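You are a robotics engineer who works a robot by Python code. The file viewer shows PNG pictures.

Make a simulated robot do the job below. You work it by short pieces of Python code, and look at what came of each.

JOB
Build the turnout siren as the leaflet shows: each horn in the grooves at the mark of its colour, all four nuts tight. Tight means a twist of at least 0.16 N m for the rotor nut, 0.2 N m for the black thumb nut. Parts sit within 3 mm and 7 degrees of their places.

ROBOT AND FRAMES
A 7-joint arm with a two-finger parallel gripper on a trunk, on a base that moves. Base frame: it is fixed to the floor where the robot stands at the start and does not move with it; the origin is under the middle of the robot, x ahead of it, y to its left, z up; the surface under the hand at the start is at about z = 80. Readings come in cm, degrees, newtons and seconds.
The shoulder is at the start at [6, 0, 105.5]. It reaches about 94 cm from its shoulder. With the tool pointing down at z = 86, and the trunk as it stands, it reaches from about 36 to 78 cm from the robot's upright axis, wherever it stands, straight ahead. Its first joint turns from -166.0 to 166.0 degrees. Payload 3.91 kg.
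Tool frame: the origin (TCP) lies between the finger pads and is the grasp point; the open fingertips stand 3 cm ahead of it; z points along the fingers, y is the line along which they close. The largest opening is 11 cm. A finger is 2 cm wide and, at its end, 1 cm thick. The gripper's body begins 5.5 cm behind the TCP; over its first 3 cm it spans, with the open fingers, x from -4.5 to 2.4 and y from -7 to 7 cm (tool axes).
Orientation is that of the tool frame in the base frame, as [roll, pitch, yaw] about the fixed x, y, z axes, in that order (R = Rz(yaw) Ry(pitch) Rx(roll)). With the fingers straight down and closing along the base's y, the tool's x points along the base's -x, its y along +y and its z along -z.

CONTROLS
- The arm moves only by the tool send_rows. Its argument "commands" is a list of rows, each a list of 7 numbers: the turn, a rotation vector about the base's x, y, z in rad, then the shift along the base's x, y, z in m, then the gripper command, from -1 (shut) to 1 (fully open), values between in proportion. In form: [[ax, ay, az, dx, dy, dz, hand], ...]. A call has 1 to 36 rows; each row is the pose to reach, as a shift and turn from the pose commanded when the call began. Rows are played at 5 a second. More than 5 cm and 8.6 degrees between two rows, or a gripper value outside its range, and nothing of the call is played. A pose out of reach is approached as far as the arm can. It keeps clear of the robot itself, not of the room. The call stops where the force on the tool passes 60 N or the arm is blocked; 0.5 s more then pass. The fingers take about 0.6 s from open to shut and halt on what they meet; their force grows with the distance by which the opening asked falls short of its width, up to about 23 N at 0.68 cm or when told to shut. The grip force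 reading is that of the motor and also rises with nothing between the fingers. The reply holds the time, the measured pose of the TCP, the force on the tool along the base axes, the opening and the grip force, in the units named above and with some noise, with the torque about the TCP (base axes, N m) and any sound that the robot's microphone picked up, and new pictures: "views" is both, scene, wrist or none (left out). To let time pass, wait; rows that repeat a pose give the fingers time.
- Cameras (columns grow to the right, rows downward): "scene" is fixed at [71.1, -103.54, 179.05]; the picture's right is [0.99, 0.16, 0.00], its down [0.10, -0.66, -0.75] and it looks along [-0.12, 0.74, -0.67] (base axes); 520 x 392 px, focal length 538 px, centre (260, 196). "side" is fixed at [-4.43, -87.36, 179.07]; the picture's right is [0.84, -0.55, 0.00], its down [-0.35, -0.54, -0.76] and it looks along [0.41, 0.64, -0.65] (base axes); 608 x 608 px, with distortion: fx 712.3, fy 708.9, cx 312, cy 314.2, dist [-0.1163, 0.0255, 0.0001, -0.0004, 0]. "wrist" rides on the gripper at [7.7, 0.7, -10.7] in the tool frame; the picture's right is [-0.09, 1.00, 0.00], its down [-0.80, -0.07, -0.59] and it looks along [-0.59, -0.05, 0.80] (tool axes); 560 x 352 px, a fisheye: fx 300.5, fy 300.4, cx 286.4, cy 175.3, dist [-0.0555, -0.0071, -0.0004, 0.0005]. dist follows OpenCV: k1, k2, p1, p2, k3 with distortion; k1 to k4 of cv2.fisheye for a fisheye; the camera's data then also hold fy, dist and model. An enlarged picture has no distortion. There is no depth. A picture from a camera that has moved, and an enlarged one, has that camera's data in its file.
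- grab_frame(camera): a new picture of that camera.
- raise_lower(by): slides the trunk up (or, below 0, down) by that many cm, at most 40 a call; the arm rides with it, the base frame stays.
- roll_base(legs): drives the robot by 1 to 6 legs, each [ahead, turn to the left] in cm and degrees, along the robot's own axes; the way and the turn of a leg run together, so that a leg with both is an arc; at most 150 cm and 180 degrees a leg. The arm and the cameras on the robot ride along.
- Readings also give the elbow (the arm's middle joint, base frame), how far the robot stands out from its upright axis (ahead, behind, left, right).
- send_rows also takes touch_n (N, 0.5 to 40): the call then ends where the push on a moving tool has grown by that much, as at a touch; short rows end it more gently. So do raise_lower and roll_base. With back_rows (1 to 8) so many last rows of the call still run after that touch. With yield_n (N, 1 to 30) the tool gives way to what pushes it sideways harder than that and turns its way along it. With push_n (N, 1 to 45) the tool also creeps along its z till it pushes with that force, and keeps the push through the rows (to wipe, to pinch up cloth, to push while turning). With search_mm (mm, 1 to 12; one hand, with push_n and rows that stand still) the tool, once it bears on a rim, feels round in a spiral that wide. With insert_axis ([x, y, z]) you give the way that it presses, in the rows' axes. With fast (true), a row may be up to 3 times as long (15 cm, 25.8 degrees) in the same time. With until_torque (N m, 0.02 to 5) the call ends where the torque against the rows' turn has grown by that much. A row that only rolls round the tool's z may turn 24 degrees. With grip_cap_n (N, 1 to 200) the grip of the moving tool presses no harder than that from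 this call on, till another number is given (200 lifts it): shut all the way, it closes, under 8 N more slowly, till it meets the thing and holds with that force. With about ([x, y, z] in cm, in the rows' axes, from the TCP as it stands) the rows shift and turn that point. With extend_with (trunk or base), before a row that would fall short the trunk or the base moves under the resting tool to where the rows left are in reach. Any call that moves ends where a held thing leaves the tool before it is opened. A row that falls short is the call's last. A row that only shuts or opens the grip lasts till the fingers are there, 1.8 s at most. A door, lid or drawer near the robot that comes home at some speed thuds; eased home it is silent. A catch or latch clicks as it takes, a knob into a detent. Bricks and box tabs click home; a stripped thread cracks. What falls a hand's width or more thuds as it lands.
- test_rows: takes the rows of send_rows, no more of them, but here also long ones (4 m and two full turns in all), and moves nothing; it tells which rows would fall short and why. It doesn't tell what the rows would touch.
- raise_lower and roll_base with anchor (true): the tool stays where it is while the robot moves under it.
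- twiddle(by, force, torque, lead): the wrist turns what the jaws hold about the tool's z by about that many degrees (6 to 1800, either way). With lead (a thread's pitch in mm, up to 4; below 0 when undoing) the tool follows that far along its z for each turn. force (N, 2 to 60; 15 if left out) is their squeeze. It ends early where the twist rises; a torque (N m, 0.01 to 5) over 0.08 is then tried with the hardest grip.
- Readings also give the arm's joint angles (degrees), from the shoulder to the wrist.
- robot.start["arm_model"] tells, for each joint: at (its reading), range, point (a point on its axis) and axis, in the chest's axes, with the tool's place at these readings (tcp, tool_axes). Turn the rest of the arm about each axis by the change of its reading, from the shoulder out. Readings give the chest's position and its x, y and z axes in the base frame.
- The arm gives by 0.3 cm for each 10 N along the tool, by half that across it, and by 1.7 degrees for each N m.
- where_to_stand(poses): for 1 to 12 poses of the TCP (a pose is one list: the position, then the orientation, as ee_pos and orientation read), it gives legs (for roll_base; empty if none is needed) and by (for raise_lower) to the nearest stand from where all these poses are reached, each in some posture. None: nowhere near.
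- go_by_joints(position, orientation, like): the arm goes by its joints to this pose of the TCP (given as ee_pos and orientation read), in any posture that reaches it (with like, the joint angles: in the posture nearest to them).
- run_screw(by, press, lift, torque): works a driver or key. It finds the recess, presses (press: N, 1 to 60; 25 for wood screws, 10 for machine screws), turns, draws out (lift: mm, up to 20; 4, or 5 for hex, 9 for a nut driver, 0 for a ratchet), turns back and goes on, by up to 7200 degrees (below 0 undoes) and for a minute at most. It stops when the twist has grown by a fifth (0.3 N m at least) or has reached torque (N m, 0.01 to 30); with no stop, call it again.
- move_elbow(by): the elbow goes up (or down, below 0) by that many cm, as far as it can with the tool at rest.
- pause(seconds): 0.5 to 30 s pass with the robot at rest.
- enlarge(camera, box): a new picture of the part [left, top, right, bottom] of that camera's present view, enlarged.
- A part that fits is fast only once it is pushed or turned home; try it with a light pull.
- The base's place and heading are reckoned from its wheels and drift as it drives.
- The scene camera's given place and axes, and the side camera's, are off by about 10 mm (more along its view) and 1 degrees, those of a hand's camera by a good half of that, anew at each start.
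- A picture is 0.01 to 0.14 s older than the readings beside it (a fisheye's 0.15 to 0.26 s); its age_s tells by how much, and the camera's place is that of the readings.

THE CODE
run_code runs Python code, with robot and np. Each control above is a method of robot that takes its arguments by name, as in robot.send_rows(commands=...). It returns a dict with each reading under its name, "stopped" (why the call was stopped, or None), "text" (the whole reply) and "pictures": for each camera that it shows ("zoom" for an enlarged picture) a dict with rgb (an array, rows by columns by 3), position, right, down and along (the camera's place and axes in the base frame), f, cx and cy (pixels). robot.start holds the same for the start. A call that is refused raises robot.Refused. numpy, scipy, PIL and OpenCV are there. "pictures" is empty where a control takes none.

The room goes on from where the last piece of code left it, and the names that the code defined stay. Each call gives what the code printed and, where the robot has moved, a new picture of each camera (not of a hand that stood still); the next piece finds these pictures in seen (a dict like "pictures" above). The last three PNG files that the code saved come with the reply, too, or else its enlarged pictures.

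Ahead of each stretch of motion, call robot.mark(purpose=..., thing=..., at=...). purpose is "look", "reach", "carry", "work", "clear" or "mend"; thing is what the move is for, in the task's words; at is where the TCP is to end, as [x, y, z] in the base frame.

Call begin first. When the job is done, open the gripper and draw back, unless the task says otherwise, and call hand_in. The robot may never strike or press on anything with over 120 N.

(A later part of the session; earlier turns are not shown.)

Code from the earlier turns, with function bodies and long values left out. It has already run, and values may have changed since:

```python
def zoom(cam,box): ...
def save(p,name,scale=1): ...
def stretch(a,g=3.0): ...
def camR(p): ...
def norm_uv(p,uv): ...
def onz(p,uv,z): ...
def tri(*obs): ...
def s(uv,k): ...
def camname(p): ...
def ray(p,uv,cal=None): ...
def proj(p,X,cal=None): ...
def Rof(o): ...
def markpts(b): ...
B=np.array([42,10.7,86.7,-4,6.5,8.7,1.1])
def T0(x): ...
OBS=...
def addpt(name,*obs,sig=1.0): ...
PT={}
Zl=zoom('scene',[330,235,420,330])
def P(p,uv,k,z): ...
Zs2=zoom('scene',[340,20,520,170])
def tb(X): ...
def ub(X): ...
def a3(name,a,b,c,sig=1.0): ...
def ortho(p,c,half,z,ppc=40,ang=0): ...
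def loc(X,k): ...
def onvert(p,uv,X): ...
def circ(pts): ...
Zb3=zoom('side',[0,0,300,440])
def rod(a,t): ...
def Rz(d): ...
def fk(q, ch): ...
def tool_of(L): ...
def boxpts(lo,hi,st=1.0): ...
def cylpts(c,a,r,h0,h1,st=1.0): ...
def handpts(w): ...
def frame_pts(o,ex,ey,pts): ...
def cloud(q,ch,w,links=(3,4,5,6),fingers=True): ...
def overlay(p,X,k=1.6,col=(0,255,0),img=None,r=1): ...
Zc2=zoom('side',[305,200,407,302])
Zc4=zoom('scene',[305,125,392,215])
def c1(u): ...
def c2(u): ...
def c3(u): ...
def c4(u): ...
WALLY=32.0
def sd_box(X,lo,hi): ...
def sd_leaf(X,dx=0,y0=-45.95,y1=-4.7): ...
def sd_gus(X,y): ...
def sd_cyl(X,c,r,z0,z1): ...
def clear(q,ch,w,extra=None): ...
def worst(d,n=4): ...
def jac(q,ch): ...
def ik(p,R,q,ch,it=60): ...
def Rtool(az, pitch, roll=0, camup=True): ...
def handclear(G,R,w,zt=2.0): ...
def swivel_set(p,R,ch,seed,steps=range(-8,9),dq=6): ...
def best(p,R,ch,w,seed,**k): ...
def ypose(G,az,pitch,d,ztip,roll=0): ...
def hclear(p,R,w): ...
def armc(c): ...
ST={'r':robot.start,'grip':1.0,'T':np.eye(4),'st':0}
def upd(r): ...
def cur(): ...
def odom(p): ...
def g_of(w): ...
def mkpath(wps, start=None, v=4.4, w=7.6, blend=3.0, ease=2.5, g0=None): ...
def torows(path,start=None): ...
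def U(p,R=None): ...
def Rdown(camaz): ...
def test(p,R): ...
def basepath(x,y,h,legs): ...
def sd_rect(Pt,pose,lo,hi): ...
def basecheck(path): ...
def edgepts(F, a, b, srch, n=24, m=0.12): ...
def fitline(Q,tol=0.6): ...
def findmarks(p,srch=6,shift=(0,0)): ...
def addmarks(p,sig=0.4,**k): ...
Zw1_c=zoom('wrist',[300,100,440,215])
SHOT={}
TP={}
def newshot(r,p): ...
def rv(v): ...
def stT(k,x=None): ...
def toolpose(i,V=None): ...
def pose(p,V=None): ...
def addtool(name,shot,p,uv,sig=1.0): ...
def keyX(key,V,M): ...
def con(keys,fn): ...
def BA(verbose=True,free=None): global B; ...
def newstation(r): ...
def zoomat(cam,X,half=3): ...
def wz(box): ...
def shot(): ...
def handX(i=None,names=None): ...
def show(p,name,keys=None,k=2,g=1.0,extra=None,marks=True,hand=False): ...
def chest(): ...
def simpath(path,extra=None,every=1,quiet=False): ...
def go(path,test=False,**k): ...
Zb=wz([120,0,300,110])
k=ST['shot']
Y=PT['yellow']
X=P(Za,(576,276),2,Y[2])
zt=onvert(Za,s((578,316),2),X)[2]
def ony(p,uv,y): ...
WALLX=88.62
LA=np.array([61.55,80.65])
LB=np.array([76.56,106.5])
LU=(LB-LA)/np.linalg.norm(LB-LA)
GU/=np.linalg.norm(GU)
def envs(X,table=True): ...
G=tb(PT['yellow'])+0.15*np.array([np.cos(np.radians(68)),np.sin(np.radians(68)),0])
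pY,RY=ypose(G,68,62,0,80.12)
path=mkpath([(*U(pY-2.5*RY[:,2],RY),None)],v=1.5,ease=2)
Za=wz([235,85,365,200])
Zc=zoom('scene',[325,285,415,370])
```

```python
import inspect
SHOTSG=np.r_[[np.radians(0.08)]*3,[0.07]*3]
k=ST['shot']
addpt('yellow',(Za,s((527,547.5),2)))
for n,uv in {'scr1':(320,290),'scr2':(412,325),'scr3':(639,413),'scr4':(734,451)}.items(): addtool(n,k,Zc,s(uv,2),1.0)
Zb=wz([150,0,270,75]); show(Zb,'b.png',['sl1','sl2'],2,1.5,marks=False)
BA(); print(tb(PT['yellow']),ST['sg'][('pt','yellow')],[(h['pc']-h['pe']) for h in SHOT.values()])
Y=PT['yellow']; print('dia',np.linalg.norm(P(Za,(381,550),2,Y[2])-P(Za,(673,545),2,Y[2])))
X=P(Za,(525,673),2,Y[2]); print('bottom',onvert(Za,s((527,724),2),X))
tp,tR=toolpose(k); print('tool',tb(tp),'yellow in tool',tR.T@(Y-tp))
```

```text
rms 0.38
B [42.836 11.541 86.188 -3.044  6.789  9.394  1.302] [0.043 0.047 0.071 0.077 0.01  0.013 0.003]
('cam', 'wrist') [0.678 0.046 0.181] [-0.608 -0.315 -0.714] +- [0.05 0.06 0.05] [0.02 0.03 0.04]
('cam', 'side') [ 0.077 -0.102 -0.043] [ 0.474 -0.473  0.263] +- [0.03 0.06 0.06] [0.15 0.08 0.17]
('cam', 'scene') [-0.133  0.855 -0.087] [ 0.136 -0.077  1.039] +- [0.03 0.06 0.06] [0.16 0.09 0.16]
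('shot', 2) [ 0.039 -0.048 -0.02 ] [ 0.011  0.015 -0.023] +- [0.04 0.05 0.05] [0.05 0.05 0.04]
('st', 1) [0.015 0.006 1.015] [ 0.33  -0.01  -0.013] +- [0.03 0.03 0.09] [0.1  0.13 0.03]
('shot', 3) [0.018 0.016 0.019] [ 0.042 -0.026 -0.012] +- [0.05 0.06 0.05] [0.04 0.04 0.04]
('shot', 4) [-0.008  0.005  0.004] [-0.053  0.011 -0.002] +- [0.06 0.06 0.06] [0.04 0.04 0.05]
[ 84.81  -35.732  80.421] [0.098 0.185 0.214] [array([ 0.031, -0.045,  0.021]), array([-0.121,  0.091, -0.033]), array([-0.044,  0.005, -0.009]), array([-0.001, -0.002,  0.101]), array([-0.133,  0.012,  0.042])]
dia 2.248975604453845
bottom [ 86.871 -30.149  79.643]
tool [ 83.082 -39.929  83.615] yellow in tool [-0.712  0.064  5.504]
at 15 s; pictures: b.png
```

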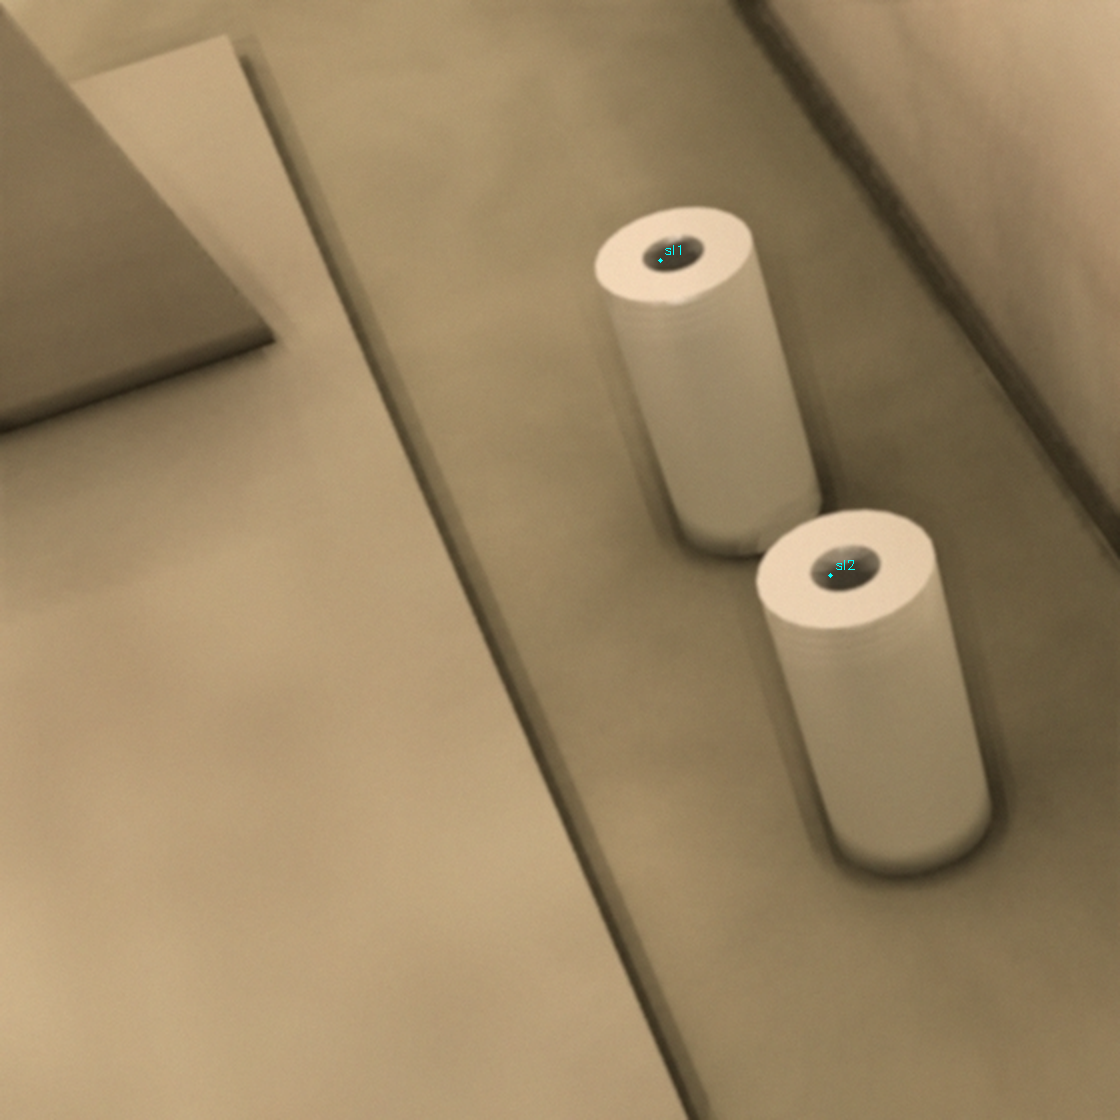

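```python
addpt('sl1',(Zb,s((673,254),2))); addpt('sl2',(Zb,s((845,568),2)))
con([('pt','yellow'),('pt','R1mb1')],lambda a,b:np.array([a[2]-b[2]-0.77])/0.04)
con([('pt','W1mb1'),('pt','R1mb1')],lambda a,b:np.array([a[2]-b[2]])/0.02)
con([('pt','R1fb1'),('pt','R1mb1')],lambda a,b:np.array([a[2]-b[2]])/0.02)
BA(); print(tb(PT['yellow']),ST['sg'][('pt','yellow')],PT['R1mb1'],tb(PT['sl1']),tb(PT['sl2']))
tp,tR=toolpose(k); Y=PT['yellow']; print('tool',tb(tp),'yellow in tool',tR.T@(Y-tp))
G=tb(Y)+0.15*np.array([np.cos(np.radians(68)),np.sin(np.radians(68)),0])
pY,RY=ypose(G,68,62,0,Y[2]-0.77+0.1); print(pY,worst(hclear(pY,RY,3.4),5))
```

```text
rms 0.39
B [42.834 11.548 86.169 -3.032  6.793  9.399  1.303] [0.043 0.047 0.066 0.076 0.009 0.012 0.003]
('cam', 'wrist') [0.679 0.055 0.172] [-0.61  -0.314 -0.721] +- [0.05 0.06 0.05] [0.02 0.03 0.04]
('cam', 'side') [ 0.079 -0.113 -0.049] [ 0.503 -0.457  0.213] +- [0.03 0.06 0.06] [0.14 0.08 0.16]
('cam', 'scene') [-0.13   0.847 -0.097] [ 0.162 -0.057  0.988] +- [0.03 0.06 0.06] [0.16 0.09 0.15]
('shot', 2) [ 0.04  -0.047 -0.02 ] [ 0.004  0.02  -0.026] +- [0.04 0.05 0.05] [0.05 0.05 0.04]
('st', 1) [0.012 0.002 1.024] [ 0.354 -0.056 -0.012] +- [0.03 0.03 0.09] [0.09 0.12 0.03]
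('shot', 3) [0.035 0.005 0.006] [ 0.054 -0.016 -0.006] +- [0.05 0.06 0.05] [0.03 0.04 0.04]
('shot', 4) [-0.03   0.011  0.026] [-0.058 -0.004 -0.003] +- [0.05 0.06 0.05] [0.04 0.04 0.04]
[ 84.746 -35.981  80.738] [0.091 0.101 0.084] [ 54.665 -19.266  79.979] [ 84.701 -19.342  82.971] [ 84.581 -25.568  82.973]
tool [ 83.093 -39.976  83.621] yellow in tool [-0.535  0.07   5.168]
[ 83.985 -37.863  82.359] [('wall', 0.94), ('fwall', 0.96), ('fgusR', 1.18), ('gusR', 1.23), ('table', 1.29)]
at 15 s; pictures: none, as the robot has not moved
```

```python
def fromshot(): ST['from']=toolpose(ST['shot']); return ST['from']
def grip(g,**k):
    r=upd(robot.send_rows(commands=[[0,0,0,0,0,0,g]],**k)); ST['grip']=g
    print('t',r['time'],r['stopped'],'open',r['opening'],r['finger_force'],'F',r['wrist_force'],tb(cur()[0]),[l for l in r['text'].split('\n') if 'sound' in l or 'heard' in l]); return r
path=mkpath([(*U(pY,RY),None)],start=fromshot(),v=0.8,ease=1)
r=go(path,touch_n=4)
if r['stopped'] is None: grip(-1)
shot(); Za=wz([235,115,365,230]); show(Za,'a.png',['yellow'],2,1.5,marks=False,hand=True)
```

```text
t 16.9 stopped None | tcp(table) [ 83.999 -37.928  82.364] err [ 0.014 -0.065  0.004] [-0.11 -0.4  -0.37] | F [-0.7, -0.2, 0.7] open 3.39 0.3 | q [-34.4, 86.7, 27.2, 55.3, 41.1, 57.9, 52.8] trunk [-60.0, 1.0]
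   ["joints allow a turn about the tool's z of: [120.0, -260.0]"]
t 17.5 None open 2.06 22.9 F [0.1, 0.8, 1.0] [ 84.02  -37.919  82.354] []
at 18 s; pictures: scene, wrist, side, a.png
```

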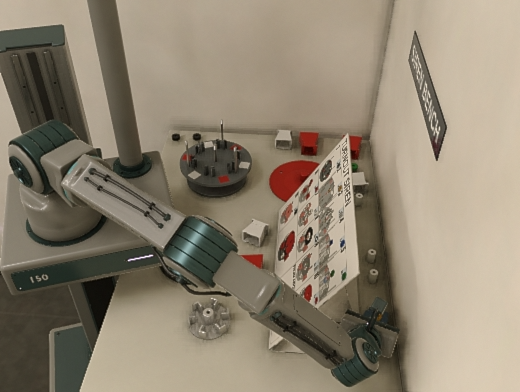

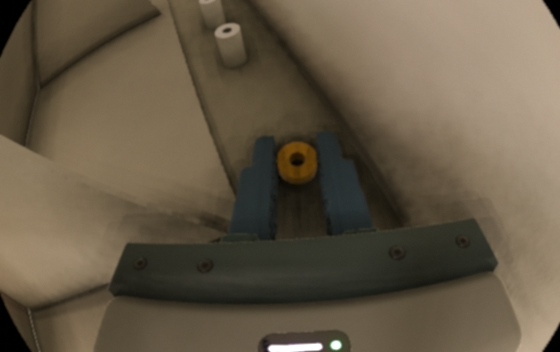

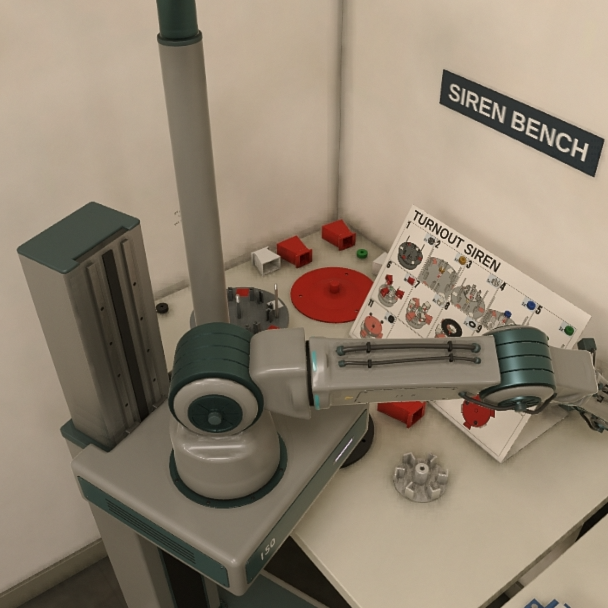

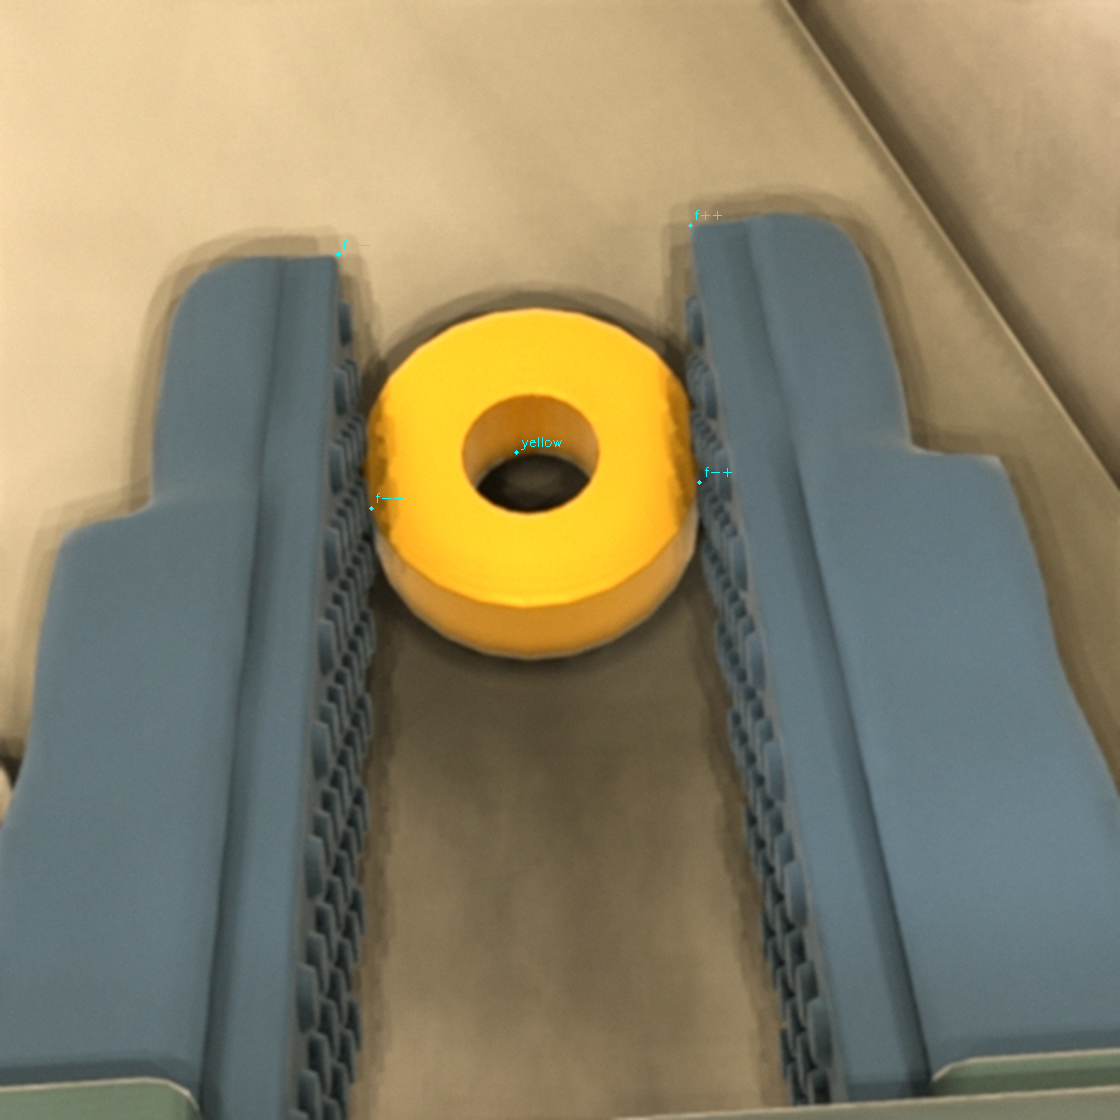

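```python
tp,tR=toolpose(ST['shot']); HY=tR.T@(P(Za,(531,454),2,PT['yellow'][2])-tp); NY=tR.T@np.array([0,0,1.]); print('held',HY,NY)
Zheld=Za
ch=chest(); Rc=Rz(ch[3])
ptr=np.array([ch[0],ch[1],0])+Rc@[42,9,106]; Rtr=Rc@Rtool(87,62)
robot.mark(purpose='carry',thing='yellow spacer',at=[42.8,9.6,89.5])
path=mkpath([(*U(pY-5*RY[:,2]+[0,0,1.2],RY),None),(*U(pY-17*RY[:,2]+[-1,0,3],RY),None),(*U([62,-60,101],Rtool(48,62)),None),(*U(ptr,Rtr),None)],blend=4,v=4.0,ease=4)
simpath(path,every=2)
print(basecheck(basepath(ch[0],ch[1],ch[3],[[-17.2,0],[-12.5,65]])))
```

```text
held [-0.395  0.004  2.581] [ 0.882  0.006 -0.471]
0 [ 83.9 -38.3  82.7] [-34.  86.  27.  56.  41.  58.  53.] 0.0 [('body-wall', 1.09), ('body-table', 1.58)]
2 [ 82.7 -41.   85.1] [-31.  83.  27.  58.  40.  60.  53.] 0.0 [('body-wall', 2.22), ('fing-gusR', 3.42)]
4 [ 80.1 -46.3  89.2] [-26.  78.  26.  62.  39.  65.  53.] 0.0 [('body-leaf', 3.64), ('body-wall', 4.78)]
6 [ 77.  -51.7  93.3] [-21.  73.  25.  65.  38.  69.  53.] 0.0 [('fing-leaf', 6.73), ('body-leaf', 6.88)]
8 [ 71.  -55.2  96.5] [-11.  64.  25.  81.  42.  64.  49.] 0.0 [('fing-leaf', 5.78), ('body-leaf2', 10.32)]
10 [ 64.8 -58.5  99.6] [-2. 56. 26. 93. 46. 60. 45.] 0.0 [('fing-leaf', 10.71), ('body-leaf2', 13.67)]
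12 [ 57.8 -60.1 101.9] [  9.  48.  27. 106.  52.  57.  40.] 0.0 [('body-jig', 14.0), ('fing-jig', 16.37)]
14 [ 50.3 -60.4 103.5] [ 19.  40.  27. 119.  58.  55.  33.] 0.0 [('fing-jig', 15.33), ('body-jig', 15.58)]
16 [ 43.3 -60.6 105.1] [ 29.  34.  25. 129.  63.  56.  28.] 0.0 [('fing-jig', 16.38), ('body-jig', 17.61)]
18 [ 39.5 -60.7 105.9] [ 34.  30.  24. 132.  64.  57.  26.] 0.0 [('fing-jig', 17.09), ('body-jig', 19.76)]
19 [ 39.1 -60.7 106. ] [ 35.  30.  23. 133.  64.  58.  25.] 0.0 [('fing-jig', 17.18), ('body-jig', 20.07)]
least clearance 0 [('body-wall', 1.09), ('body-table', 1.58)] max ik err 0.0 rows 20 end q [ 35.  30.  23. 133.  64.  58.  25.]
({'wall': 3.1, 'legs': 8.0, 'column': 4.9, 'studs': 3.8}, array([ 0.616, -1.166, -4.672]))
at 18 s; pictures: none, as the robot has not moved
```

```python
r=go(path,test=True); shot(); Za=wz([235,115,365,230]); save(np.hstack([Zheld['rgb'],Za['rgb']]),'a.png',1.2)
```

```text
t 22.0 stopped None | tcp(table) [ 39.085 -60.808 106.049] err [ 0.028 -0.101  0.049] [ 0.06  0.13 -0.13] | F [-0.4, -1.1, 0.0] open 2.06 23.8 | q [33.9, 29.5, 22.4, 132.6, 64.0, 58.0, 25.7] trunk [-60.0, 1.0]
   ["joints allow a turn about the tool's z of: [150.0, -320.0]"]
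at 22 s; pictures: scene, wrist, side, a.png
```

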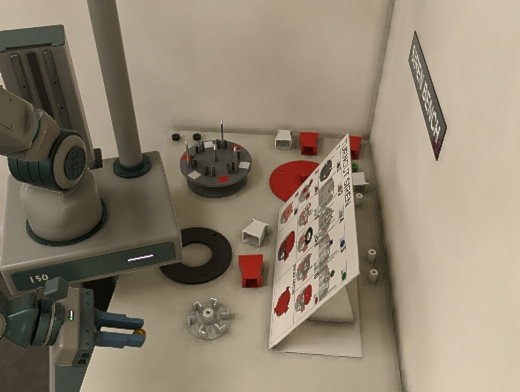

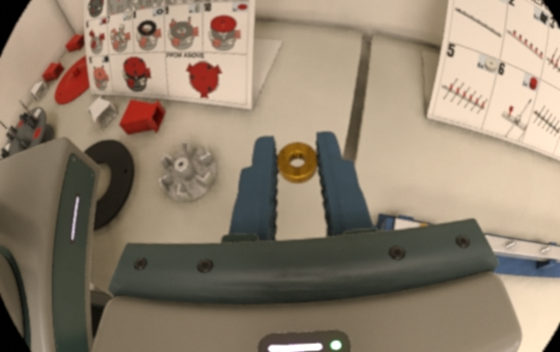

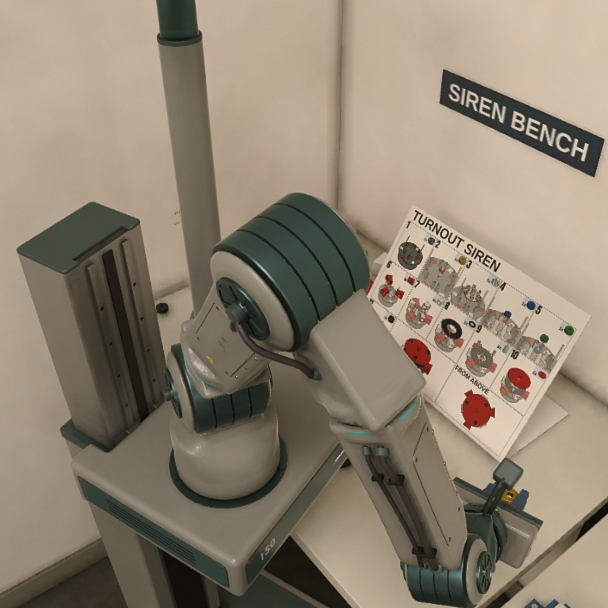

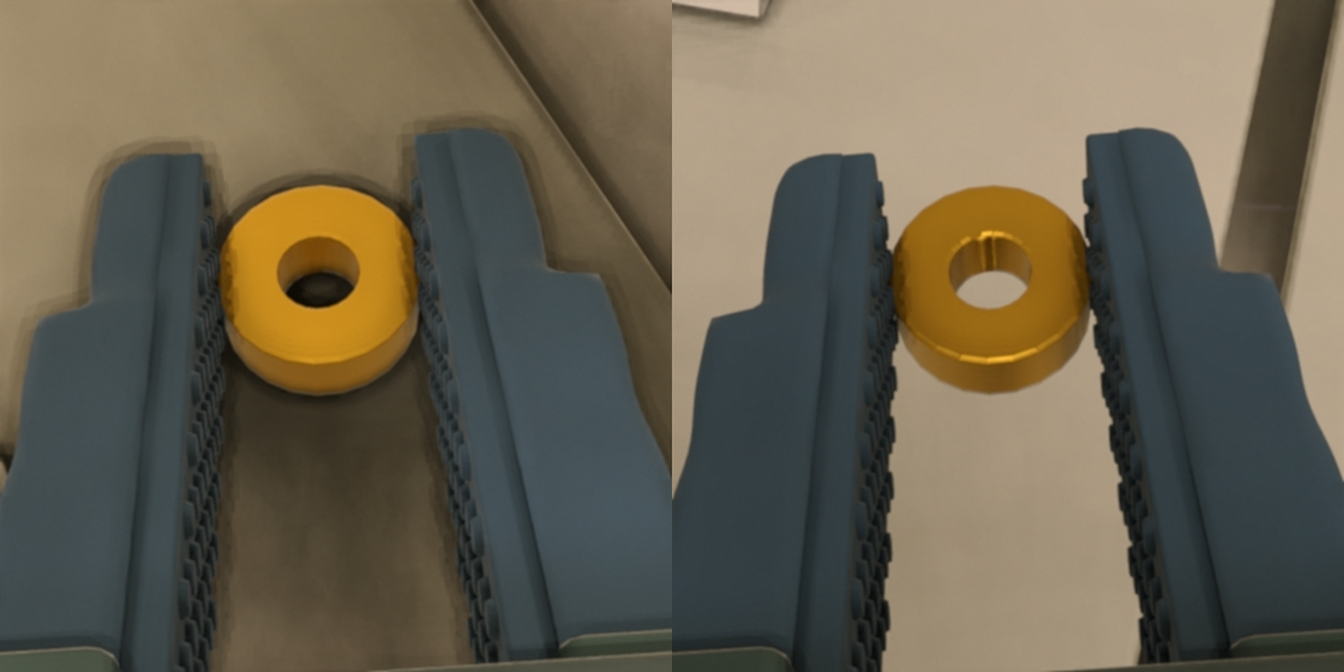

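```python
k=ST['shot']; tp,tR=toolpose(k); Yw=tp+tR@HY
Zb=wz([75,40,290,210]); show(Zb,'a.png',['rotor','h2','LBR','foot','R1mt1','R1mt2','R1ft1','R1ft2','W1mt1','W1mt2','R1mb1','R1fb1'],2,1.1,marks=False)
Zc=zoomat('scene',np.vstack([handX(),Yw]),6); show(Zc,'b.png',[],2,1.3,marks=False,hand=True,extra=Yw[None])
Zd=zoomat('side',np.vstack([handX(),Yw]),8); show(Zd,'c.png',[],1.6,1.3,marks=False,hand=True,extra=Yw[None])
```

```text
at 22 s; pictures: a.png, b.png, c.png
```

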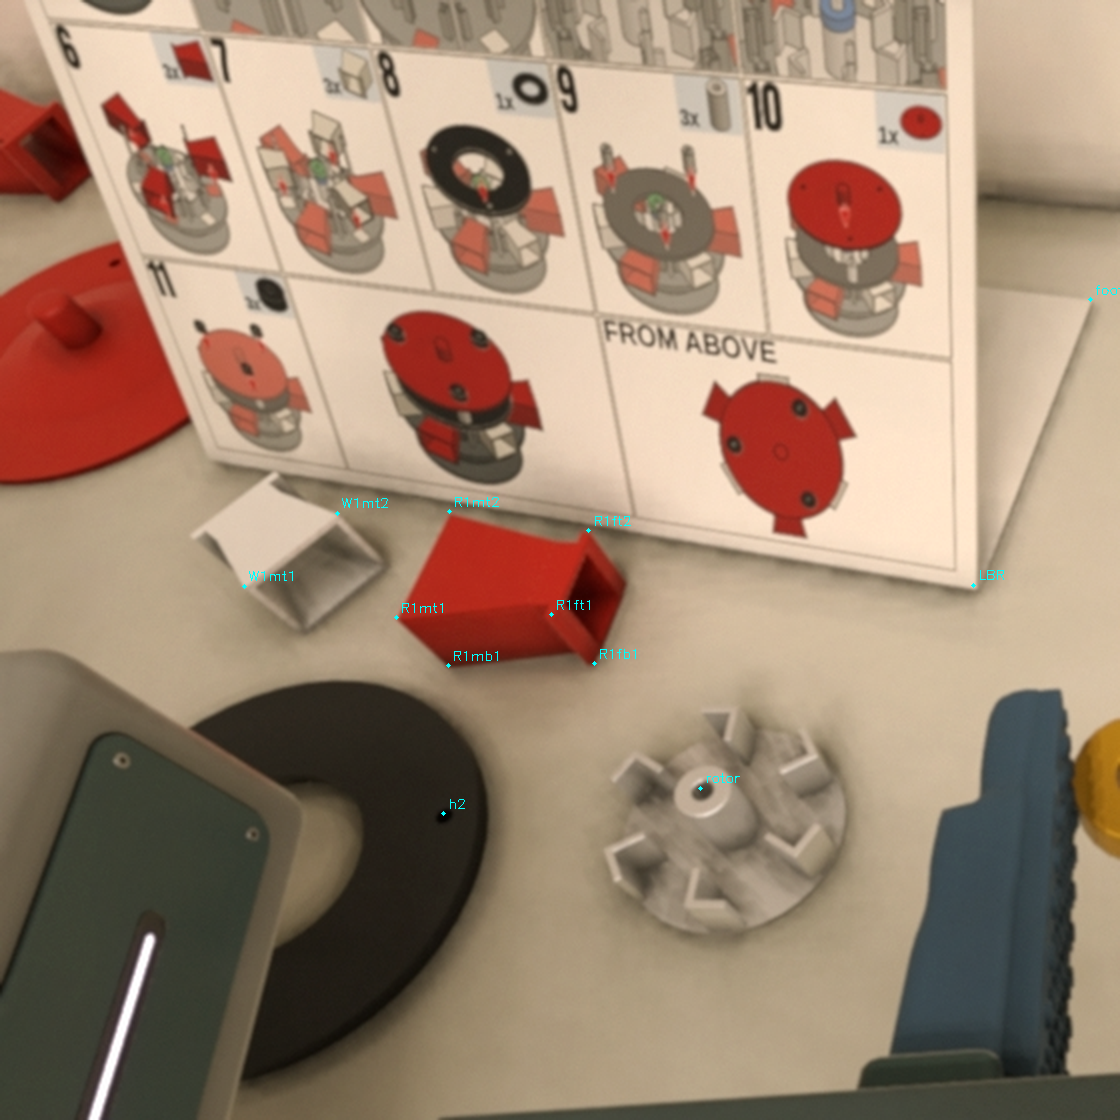

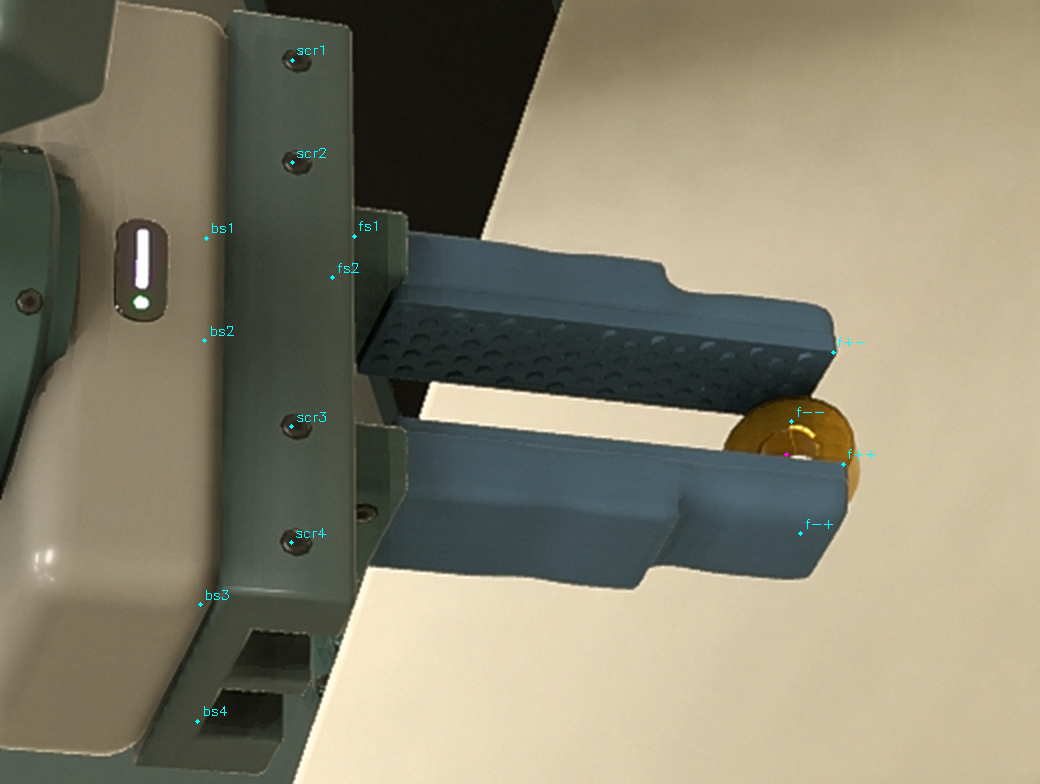

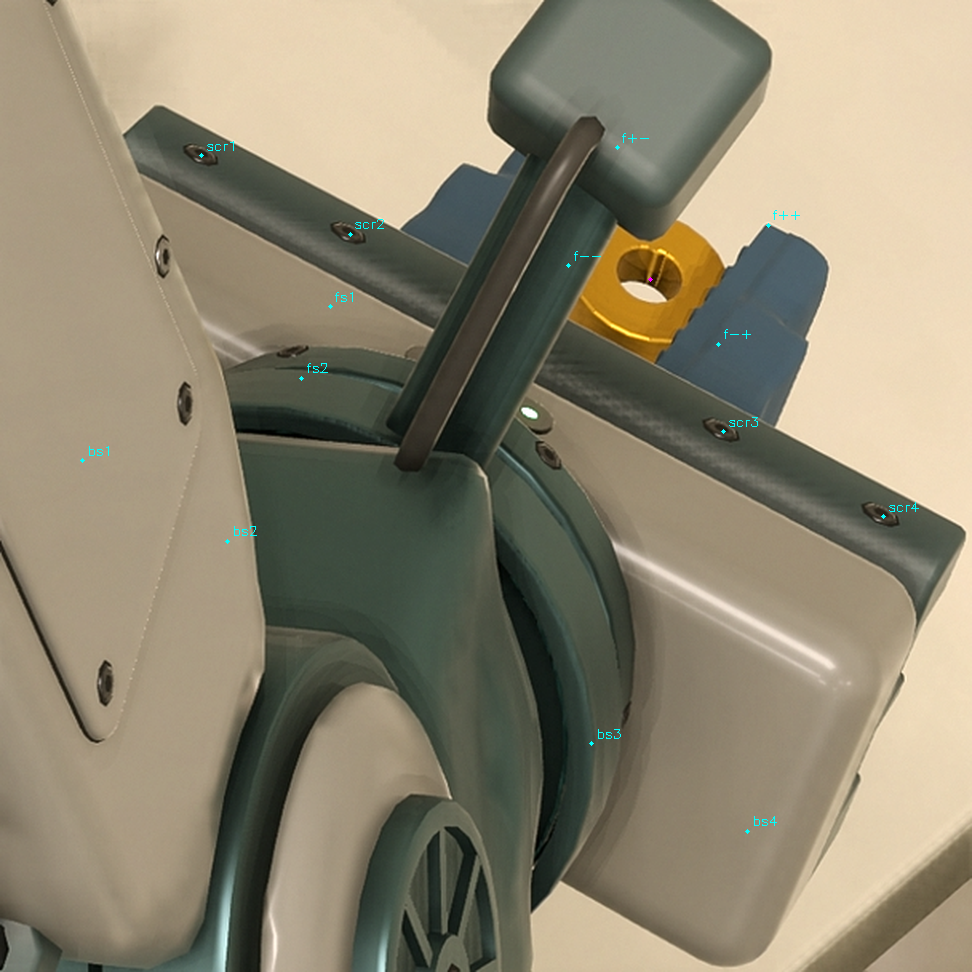

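```python
for n,uv in dict(rotor=(703,791),h2=(443,815),LBR=(976,589),foot=(1094,300),R1mt1=(397,620),R1mt2=(450,513),R1ft2=(590,532),W1mt2=(338,515),R1mb1=(449,668)).items(): addpt(n,(Zb,s(uv,2)),sig=1.2)
for n,uv in {'scr1':(297,60),'scr2':(297,161),'scr3':(296,426),'scr4':(296,542),'f+-':(838,351),'f++':(848,464)}.items(): addtool(n,k,Zc,s(uv,2),1.0)
for n,uv in {'scr1':(200,154),'scr2':(348,232),'scr3':(721,429),'scr4':(880,514),'f++':(767,224)}.items(): addtool(n,k,Zd,s(uv,1.6),1.2)
TP['hy']=HY.copy(); addtool('hy',k,Za,s((531,453),2),1); addtool('hy',k,Zd,s((649,275),1.6),1.2); addtool('hy',k,Zc,s((791,452),2),2)
BA(); print(TP['hy'],ST['sg'][('tp','hy')],PT['R1mb1'])
r=upd(robot.roll_base(legs=[[-17.2,0],[-12.5,65]])); print(r['text']); newstation(r); shot()
Za=zoomat('wrist',markpts(B),14); show(Za,'a.png',['stA','stB','stC','spindle'])
```

```text
rms 0.39
B [42.827 11.537 86.177 -3.061  6.794  9.402  1.303] [0.043 0.045 0.056 0.069 0.008 0.011 0.003]
('cam', 'wrist') [0.698 0.01  0.178] [-0.599 -0.306 -0.736] +- [0.04 0.05 0.05] [0.02 0.02 0.04]
('cam', 'side') [ 0.063 -0.095 -0.03 ] [ 0.464 -0.489  0.142] +- [0.03 0.06 0.05] [0.13 0.07 0.14]
('cam', 'scene') [-0.134  0.854 -0.065] [ 0.134 -0.059  0.923] +- [0.03 0.06 0.05] [0.15 0.08 0.14]
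('st', 1) [0.018 0.002 0.988] [ 0.364 -0.031 -0.02 ] +- [0.03 0.03 0.08] [0.09 0.1  0.03]
('shot', 4) [-0.035  0.012  0.028] [-0.069 -0.009 -0.01 ] +- [0.05 0.06 0.05] [0.04 0.04 0.04]
('shot', 6) [ 0.033 -0.027 -0.002] [ 0.036  0.035 -0.034] +- [0.05 0.05 0.05] [0.03 0.03 0.03]
[-0.373  0.003  2.558] [0.046 0.014 0.079] [ 54.645 -19.297  79.987]
time: 26.4
ee_pos: [42.73, 9.03, 106.12]
orientation: [-179.8, -61.9, 87.0]
wrist_force: [-0.6, -0.2, -0.1]
wrist_torque: [0.0, -0.02, 0.06]
opening: 2.06
finger_force: 23.4
joint angles: [33.9, 29.4, 22.4, 132.7, 64.1, 58.0, 25.6]
elbow: [25.5, -11.15, 146.77]
trunk travel left (down, up): [-60.0, 1.0]
robot x, y, heading: [0.54, -0.49, 0.1]
stands out: [47.6, 25.0, 25.8, 25.8]
chest position: [0.44, -0.3, 115.51]
chest axes: [[1.0, 0.0034, -0.0001], [-0.0034, 1.0, 0.0001], [0.0001, -0.0001, 1.0]]
at 26 s; pictures: scene, wrist, side, a.png
```

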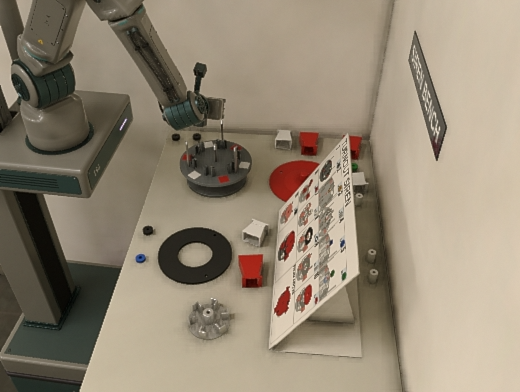

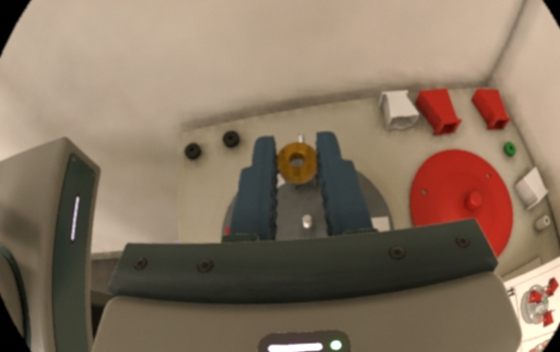

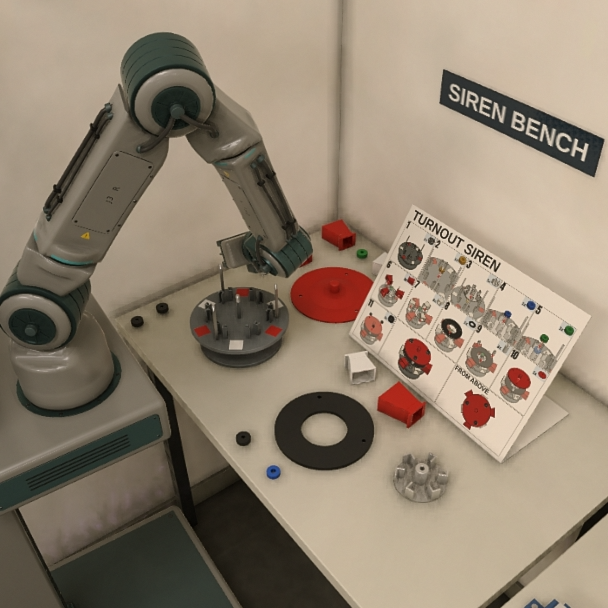

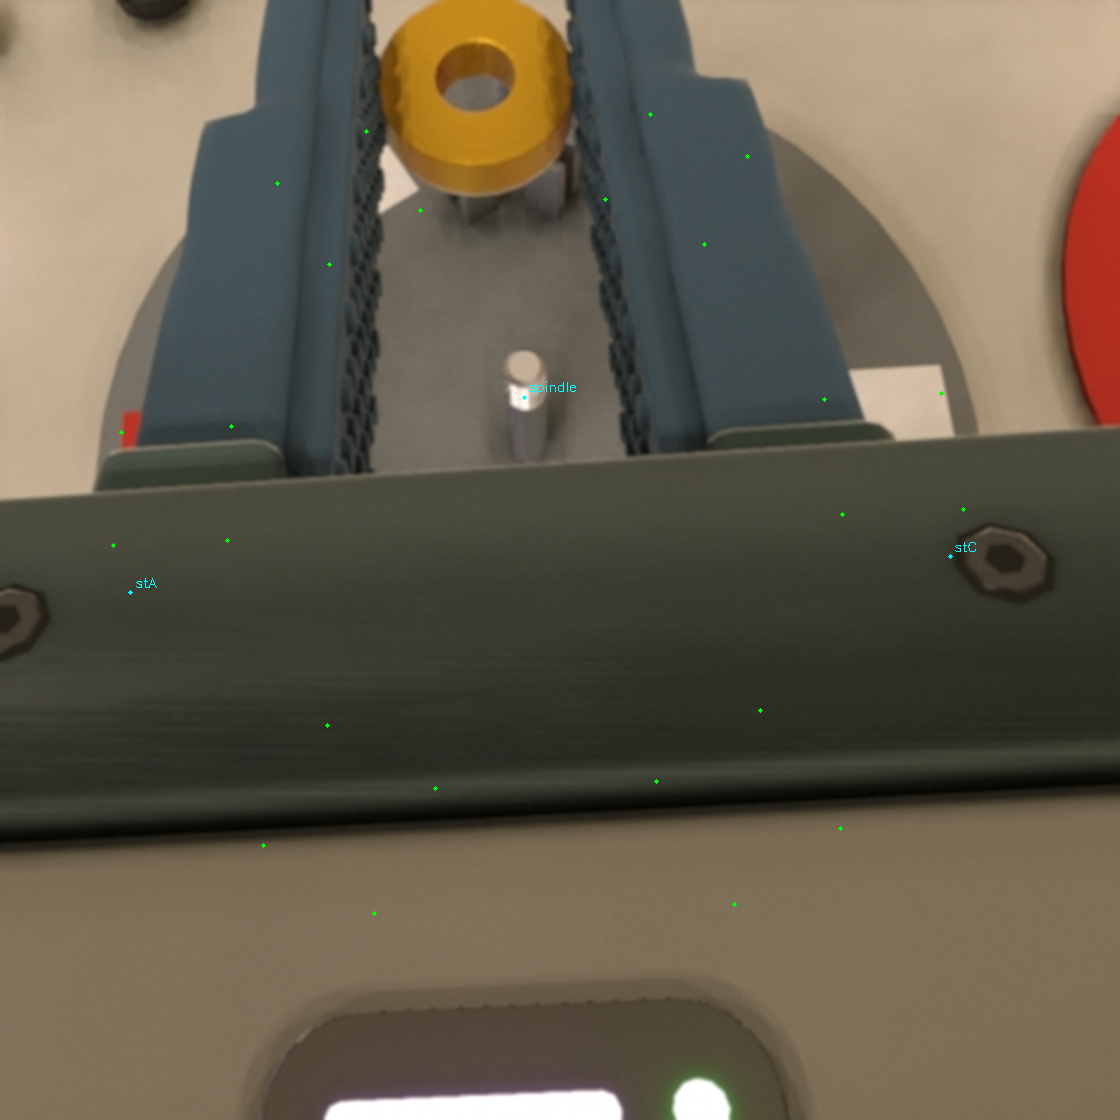

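```python
addpt('spindle',(Za,s((524,365),2)),sig=1.0)
M=markpts(B); uvM=(proj(Za,M)+0.5)*2-0.5
for pred,uv in [((941,393),(939,365)),((121,432),(123,412)),((420,210),(418,188))]:
    i=int(np.linalg.norm(uvM-pred,axis=1).argmin()); OBS.append((Za,s(uv,2),('mark',i),0.7))
Zb=wz([370,65,555,230]); show(Zb,'a.png',[n for n in PT if n[:2] in('W2','R2','R3','W3','lh','gr','sl','kn')],2,1.1,marks=False)
Zc=wz([160,95,270,180]); show(Zc,'b.png',['nut2','nut3'],2,1.1,marks=False)
Zd=wz([440,0,560,120]); save(stretch(Zd['rgb'],1.2),'c.png',2)
```

```text
at 26 s; pictures: a.png, b.png, c.png
```

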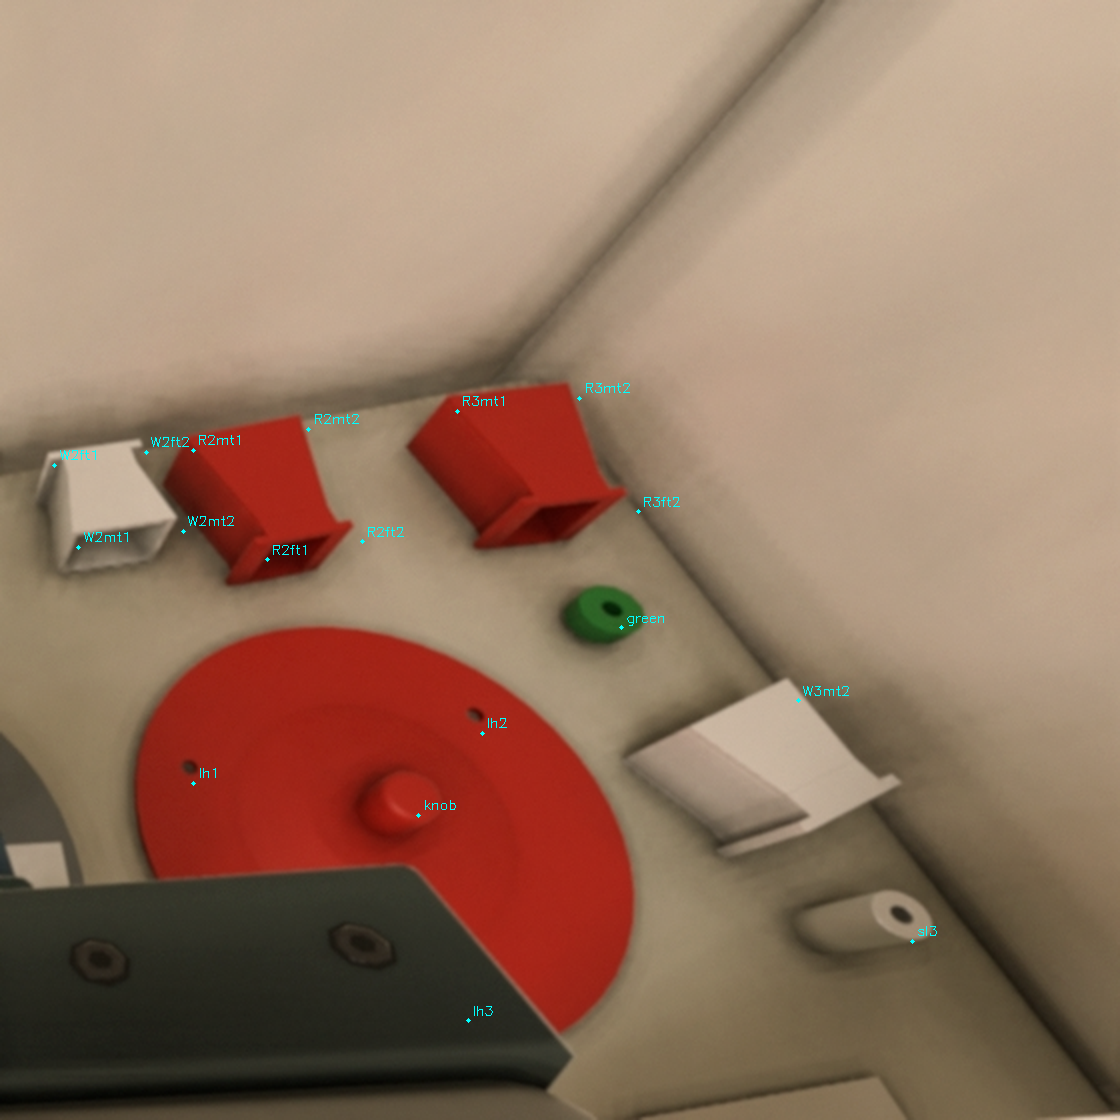

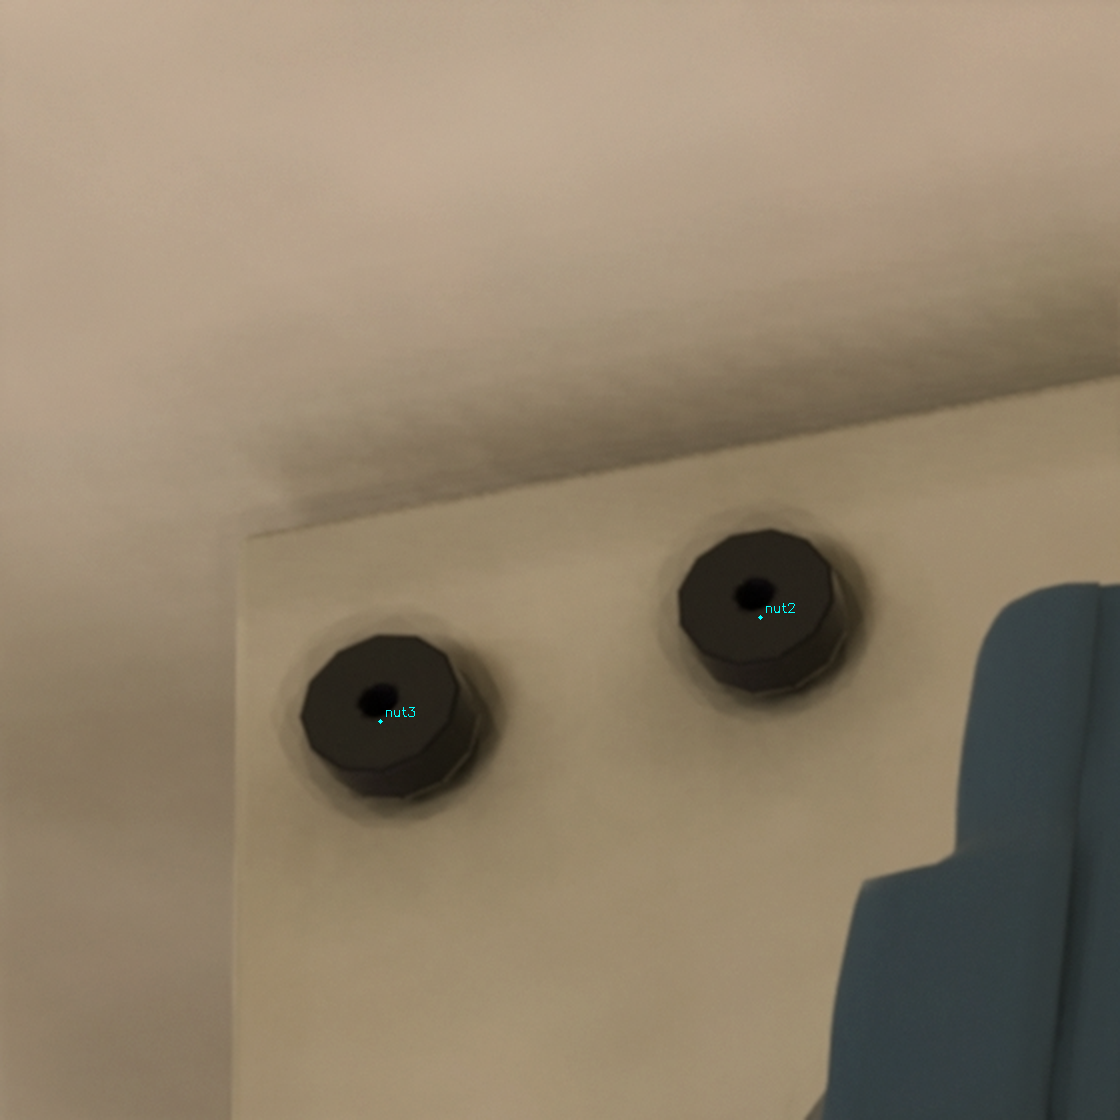

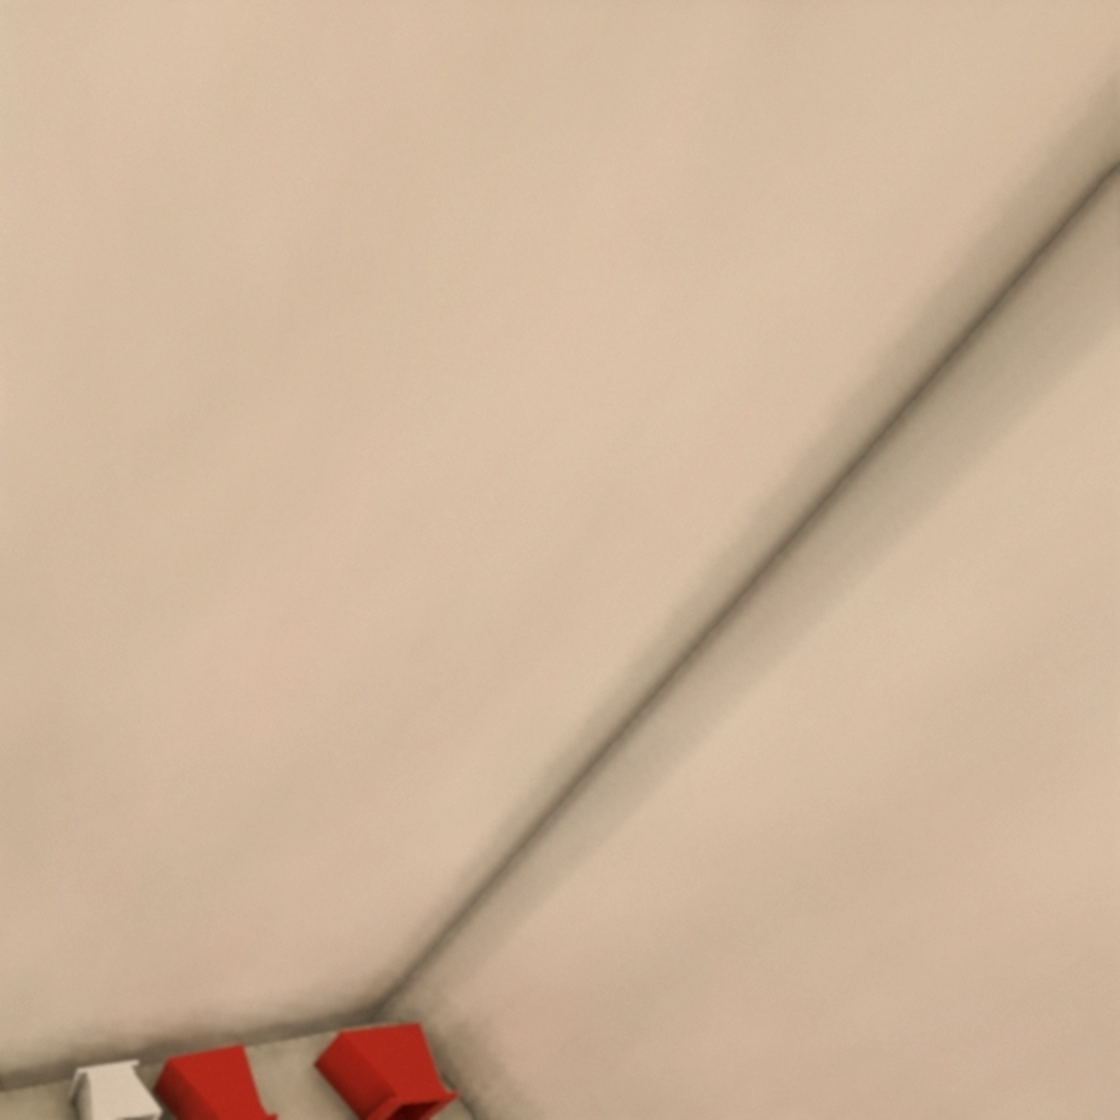

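```python
for n,uv in dict(lh1=(190,767),lh2=(475,714),green=(612,608),sl3=(901,914),W3mt2=(788,677),R3mt2=(568,382),R3mt1=(447,396),R3ft2=(627,492),R2mt2=(300,415),R2ft2=(354,524),W2ft2=(140,439),W2ft1=(48,453),W2mt2=(178,516)).items(): addpt(n,(Zb,s(uv,2)),sig=1.0)
addpt('nut2',(Zc,s((755,594),2))); addpt('nut3',(Zc,s((379,701),2)))
addpt('W3ft2',(Zb,s((901,782),2)),(Zw1_c,s((241,961),2)),c4((1562,458))); addpt('W3ft1',(Zb,s((806,832),2)),(Zw1_c,s((201,875),2)),sig=2)
addpt('W3mt1',c2((1514,552)),(Zw1_c,s((335,824),2)),(Zb,s((690,725),2)),sig=1.5); addpt('R3ft1',c2((1222,349)),(Zb,s((523,502),2)),(Zw1_c,s((680,787),2)),sig=1.5)
for n in('W3ft2','W3ft1','W3mt1','R3ft1'): con([('pt','R1mt1'),('pt',n)],lambda a,b:np.array([a[2]-b[2]])/0.03)
BA()
def corner(obs):
    A=[];b=[]
    for p,uv in obs:
        o,d=ray(p,uv); nr=np.array([d[1],-d[0]]); nr/=np.linalg.norm(nr); A.append(nr); b.append(nr@o[:2])
    x=np.linalg.lstsq(np.array(A),np.array(b),rcond=None)[0]; return tb([x[0],x[1],0]),np.array(A)@x-b
print(corner([(Zd,s((1119,165),2)),(Zd,s((600,757),2)),(Zb,s((826,0),2)),(Zc2,s((1204-912,100),1.5)),(Zb3,s((820,60),1.7)),(Zs2,s((345,80),2)),(Zc4,s((1587-936,5),1.8))]))
print(chest(),PT['spindle'],B,PT['R1mb1'],PT['R1mt1'])
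```

```text
rms 0.4
 big ('pt', 'R3ft1') wrist 1 [-0.1 -3.4]
B [42.832 11.53  86.198 -3.086  6.793  9.4    1.303] [0.042 0.044 0.052 0.067 0.008 0.011 0.003]
('cam', 'wrist') [ 0.7   -0.014  0.193] [-0.592 -0.302 -0.736] +- [0.04 0.04 0.05] [0.01 0.02 0.04]
('cam', 'side') [ 0.069 -0.073 -0.018] [ 0.415 -0.486  0.141] +- [0.03 0.05 0.05] [0.13 0.07 0.14]
('cam', 'scene') [-0.132  0.873 -0.049] [ 0.085 -0.063  0.921] +- [0.03 0.06 0.05] [0.14 0.08 0.14]
('st', 1) [ 0.017 -0.001  0.97 ] [ 0.356 -0.02  -0.017] +- [0.03 0.03 0.07] [0.09 0.1  0.03]
('shot', 6) [ 0.024 -0.029 -0.007] [ 0.039  0.035 -0.03 ] +- [0.05 0.05 0.05] [0.03 0.03 0.03]
('shot', 7) [-0.004  0.034  0.001] [-0.    -0.    -0.025] +- [0.05 0.05 0.06] [0.05 0.05 0.04]
('st', 2) [-0.002  0.015  0.375] [-0.242 -0.468 -0.009] +- [0.03 0.03 0.1 ] [0.09 0.11 0.03]
(array([88.653, 32.366,  0.   ]), array([ 0.019,  0.091,  0.031, -0.002, -0.197,  0.18 , -0.107]))
(np.float64(0.1673121069754208), np.float64(-0.7793789703691384), np.float64(115.50115674611418), np.float64(-3.830183027599696)) [42.852 11.557 91.901] [42.832 11.53  86.198 -3.086  6.793  9.4    1.303] [ 54.635 -19.304  80.01 ] [ 54.629 -19.293  83.558]
at 26 s; pictures: none, as the robot has not moved
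```

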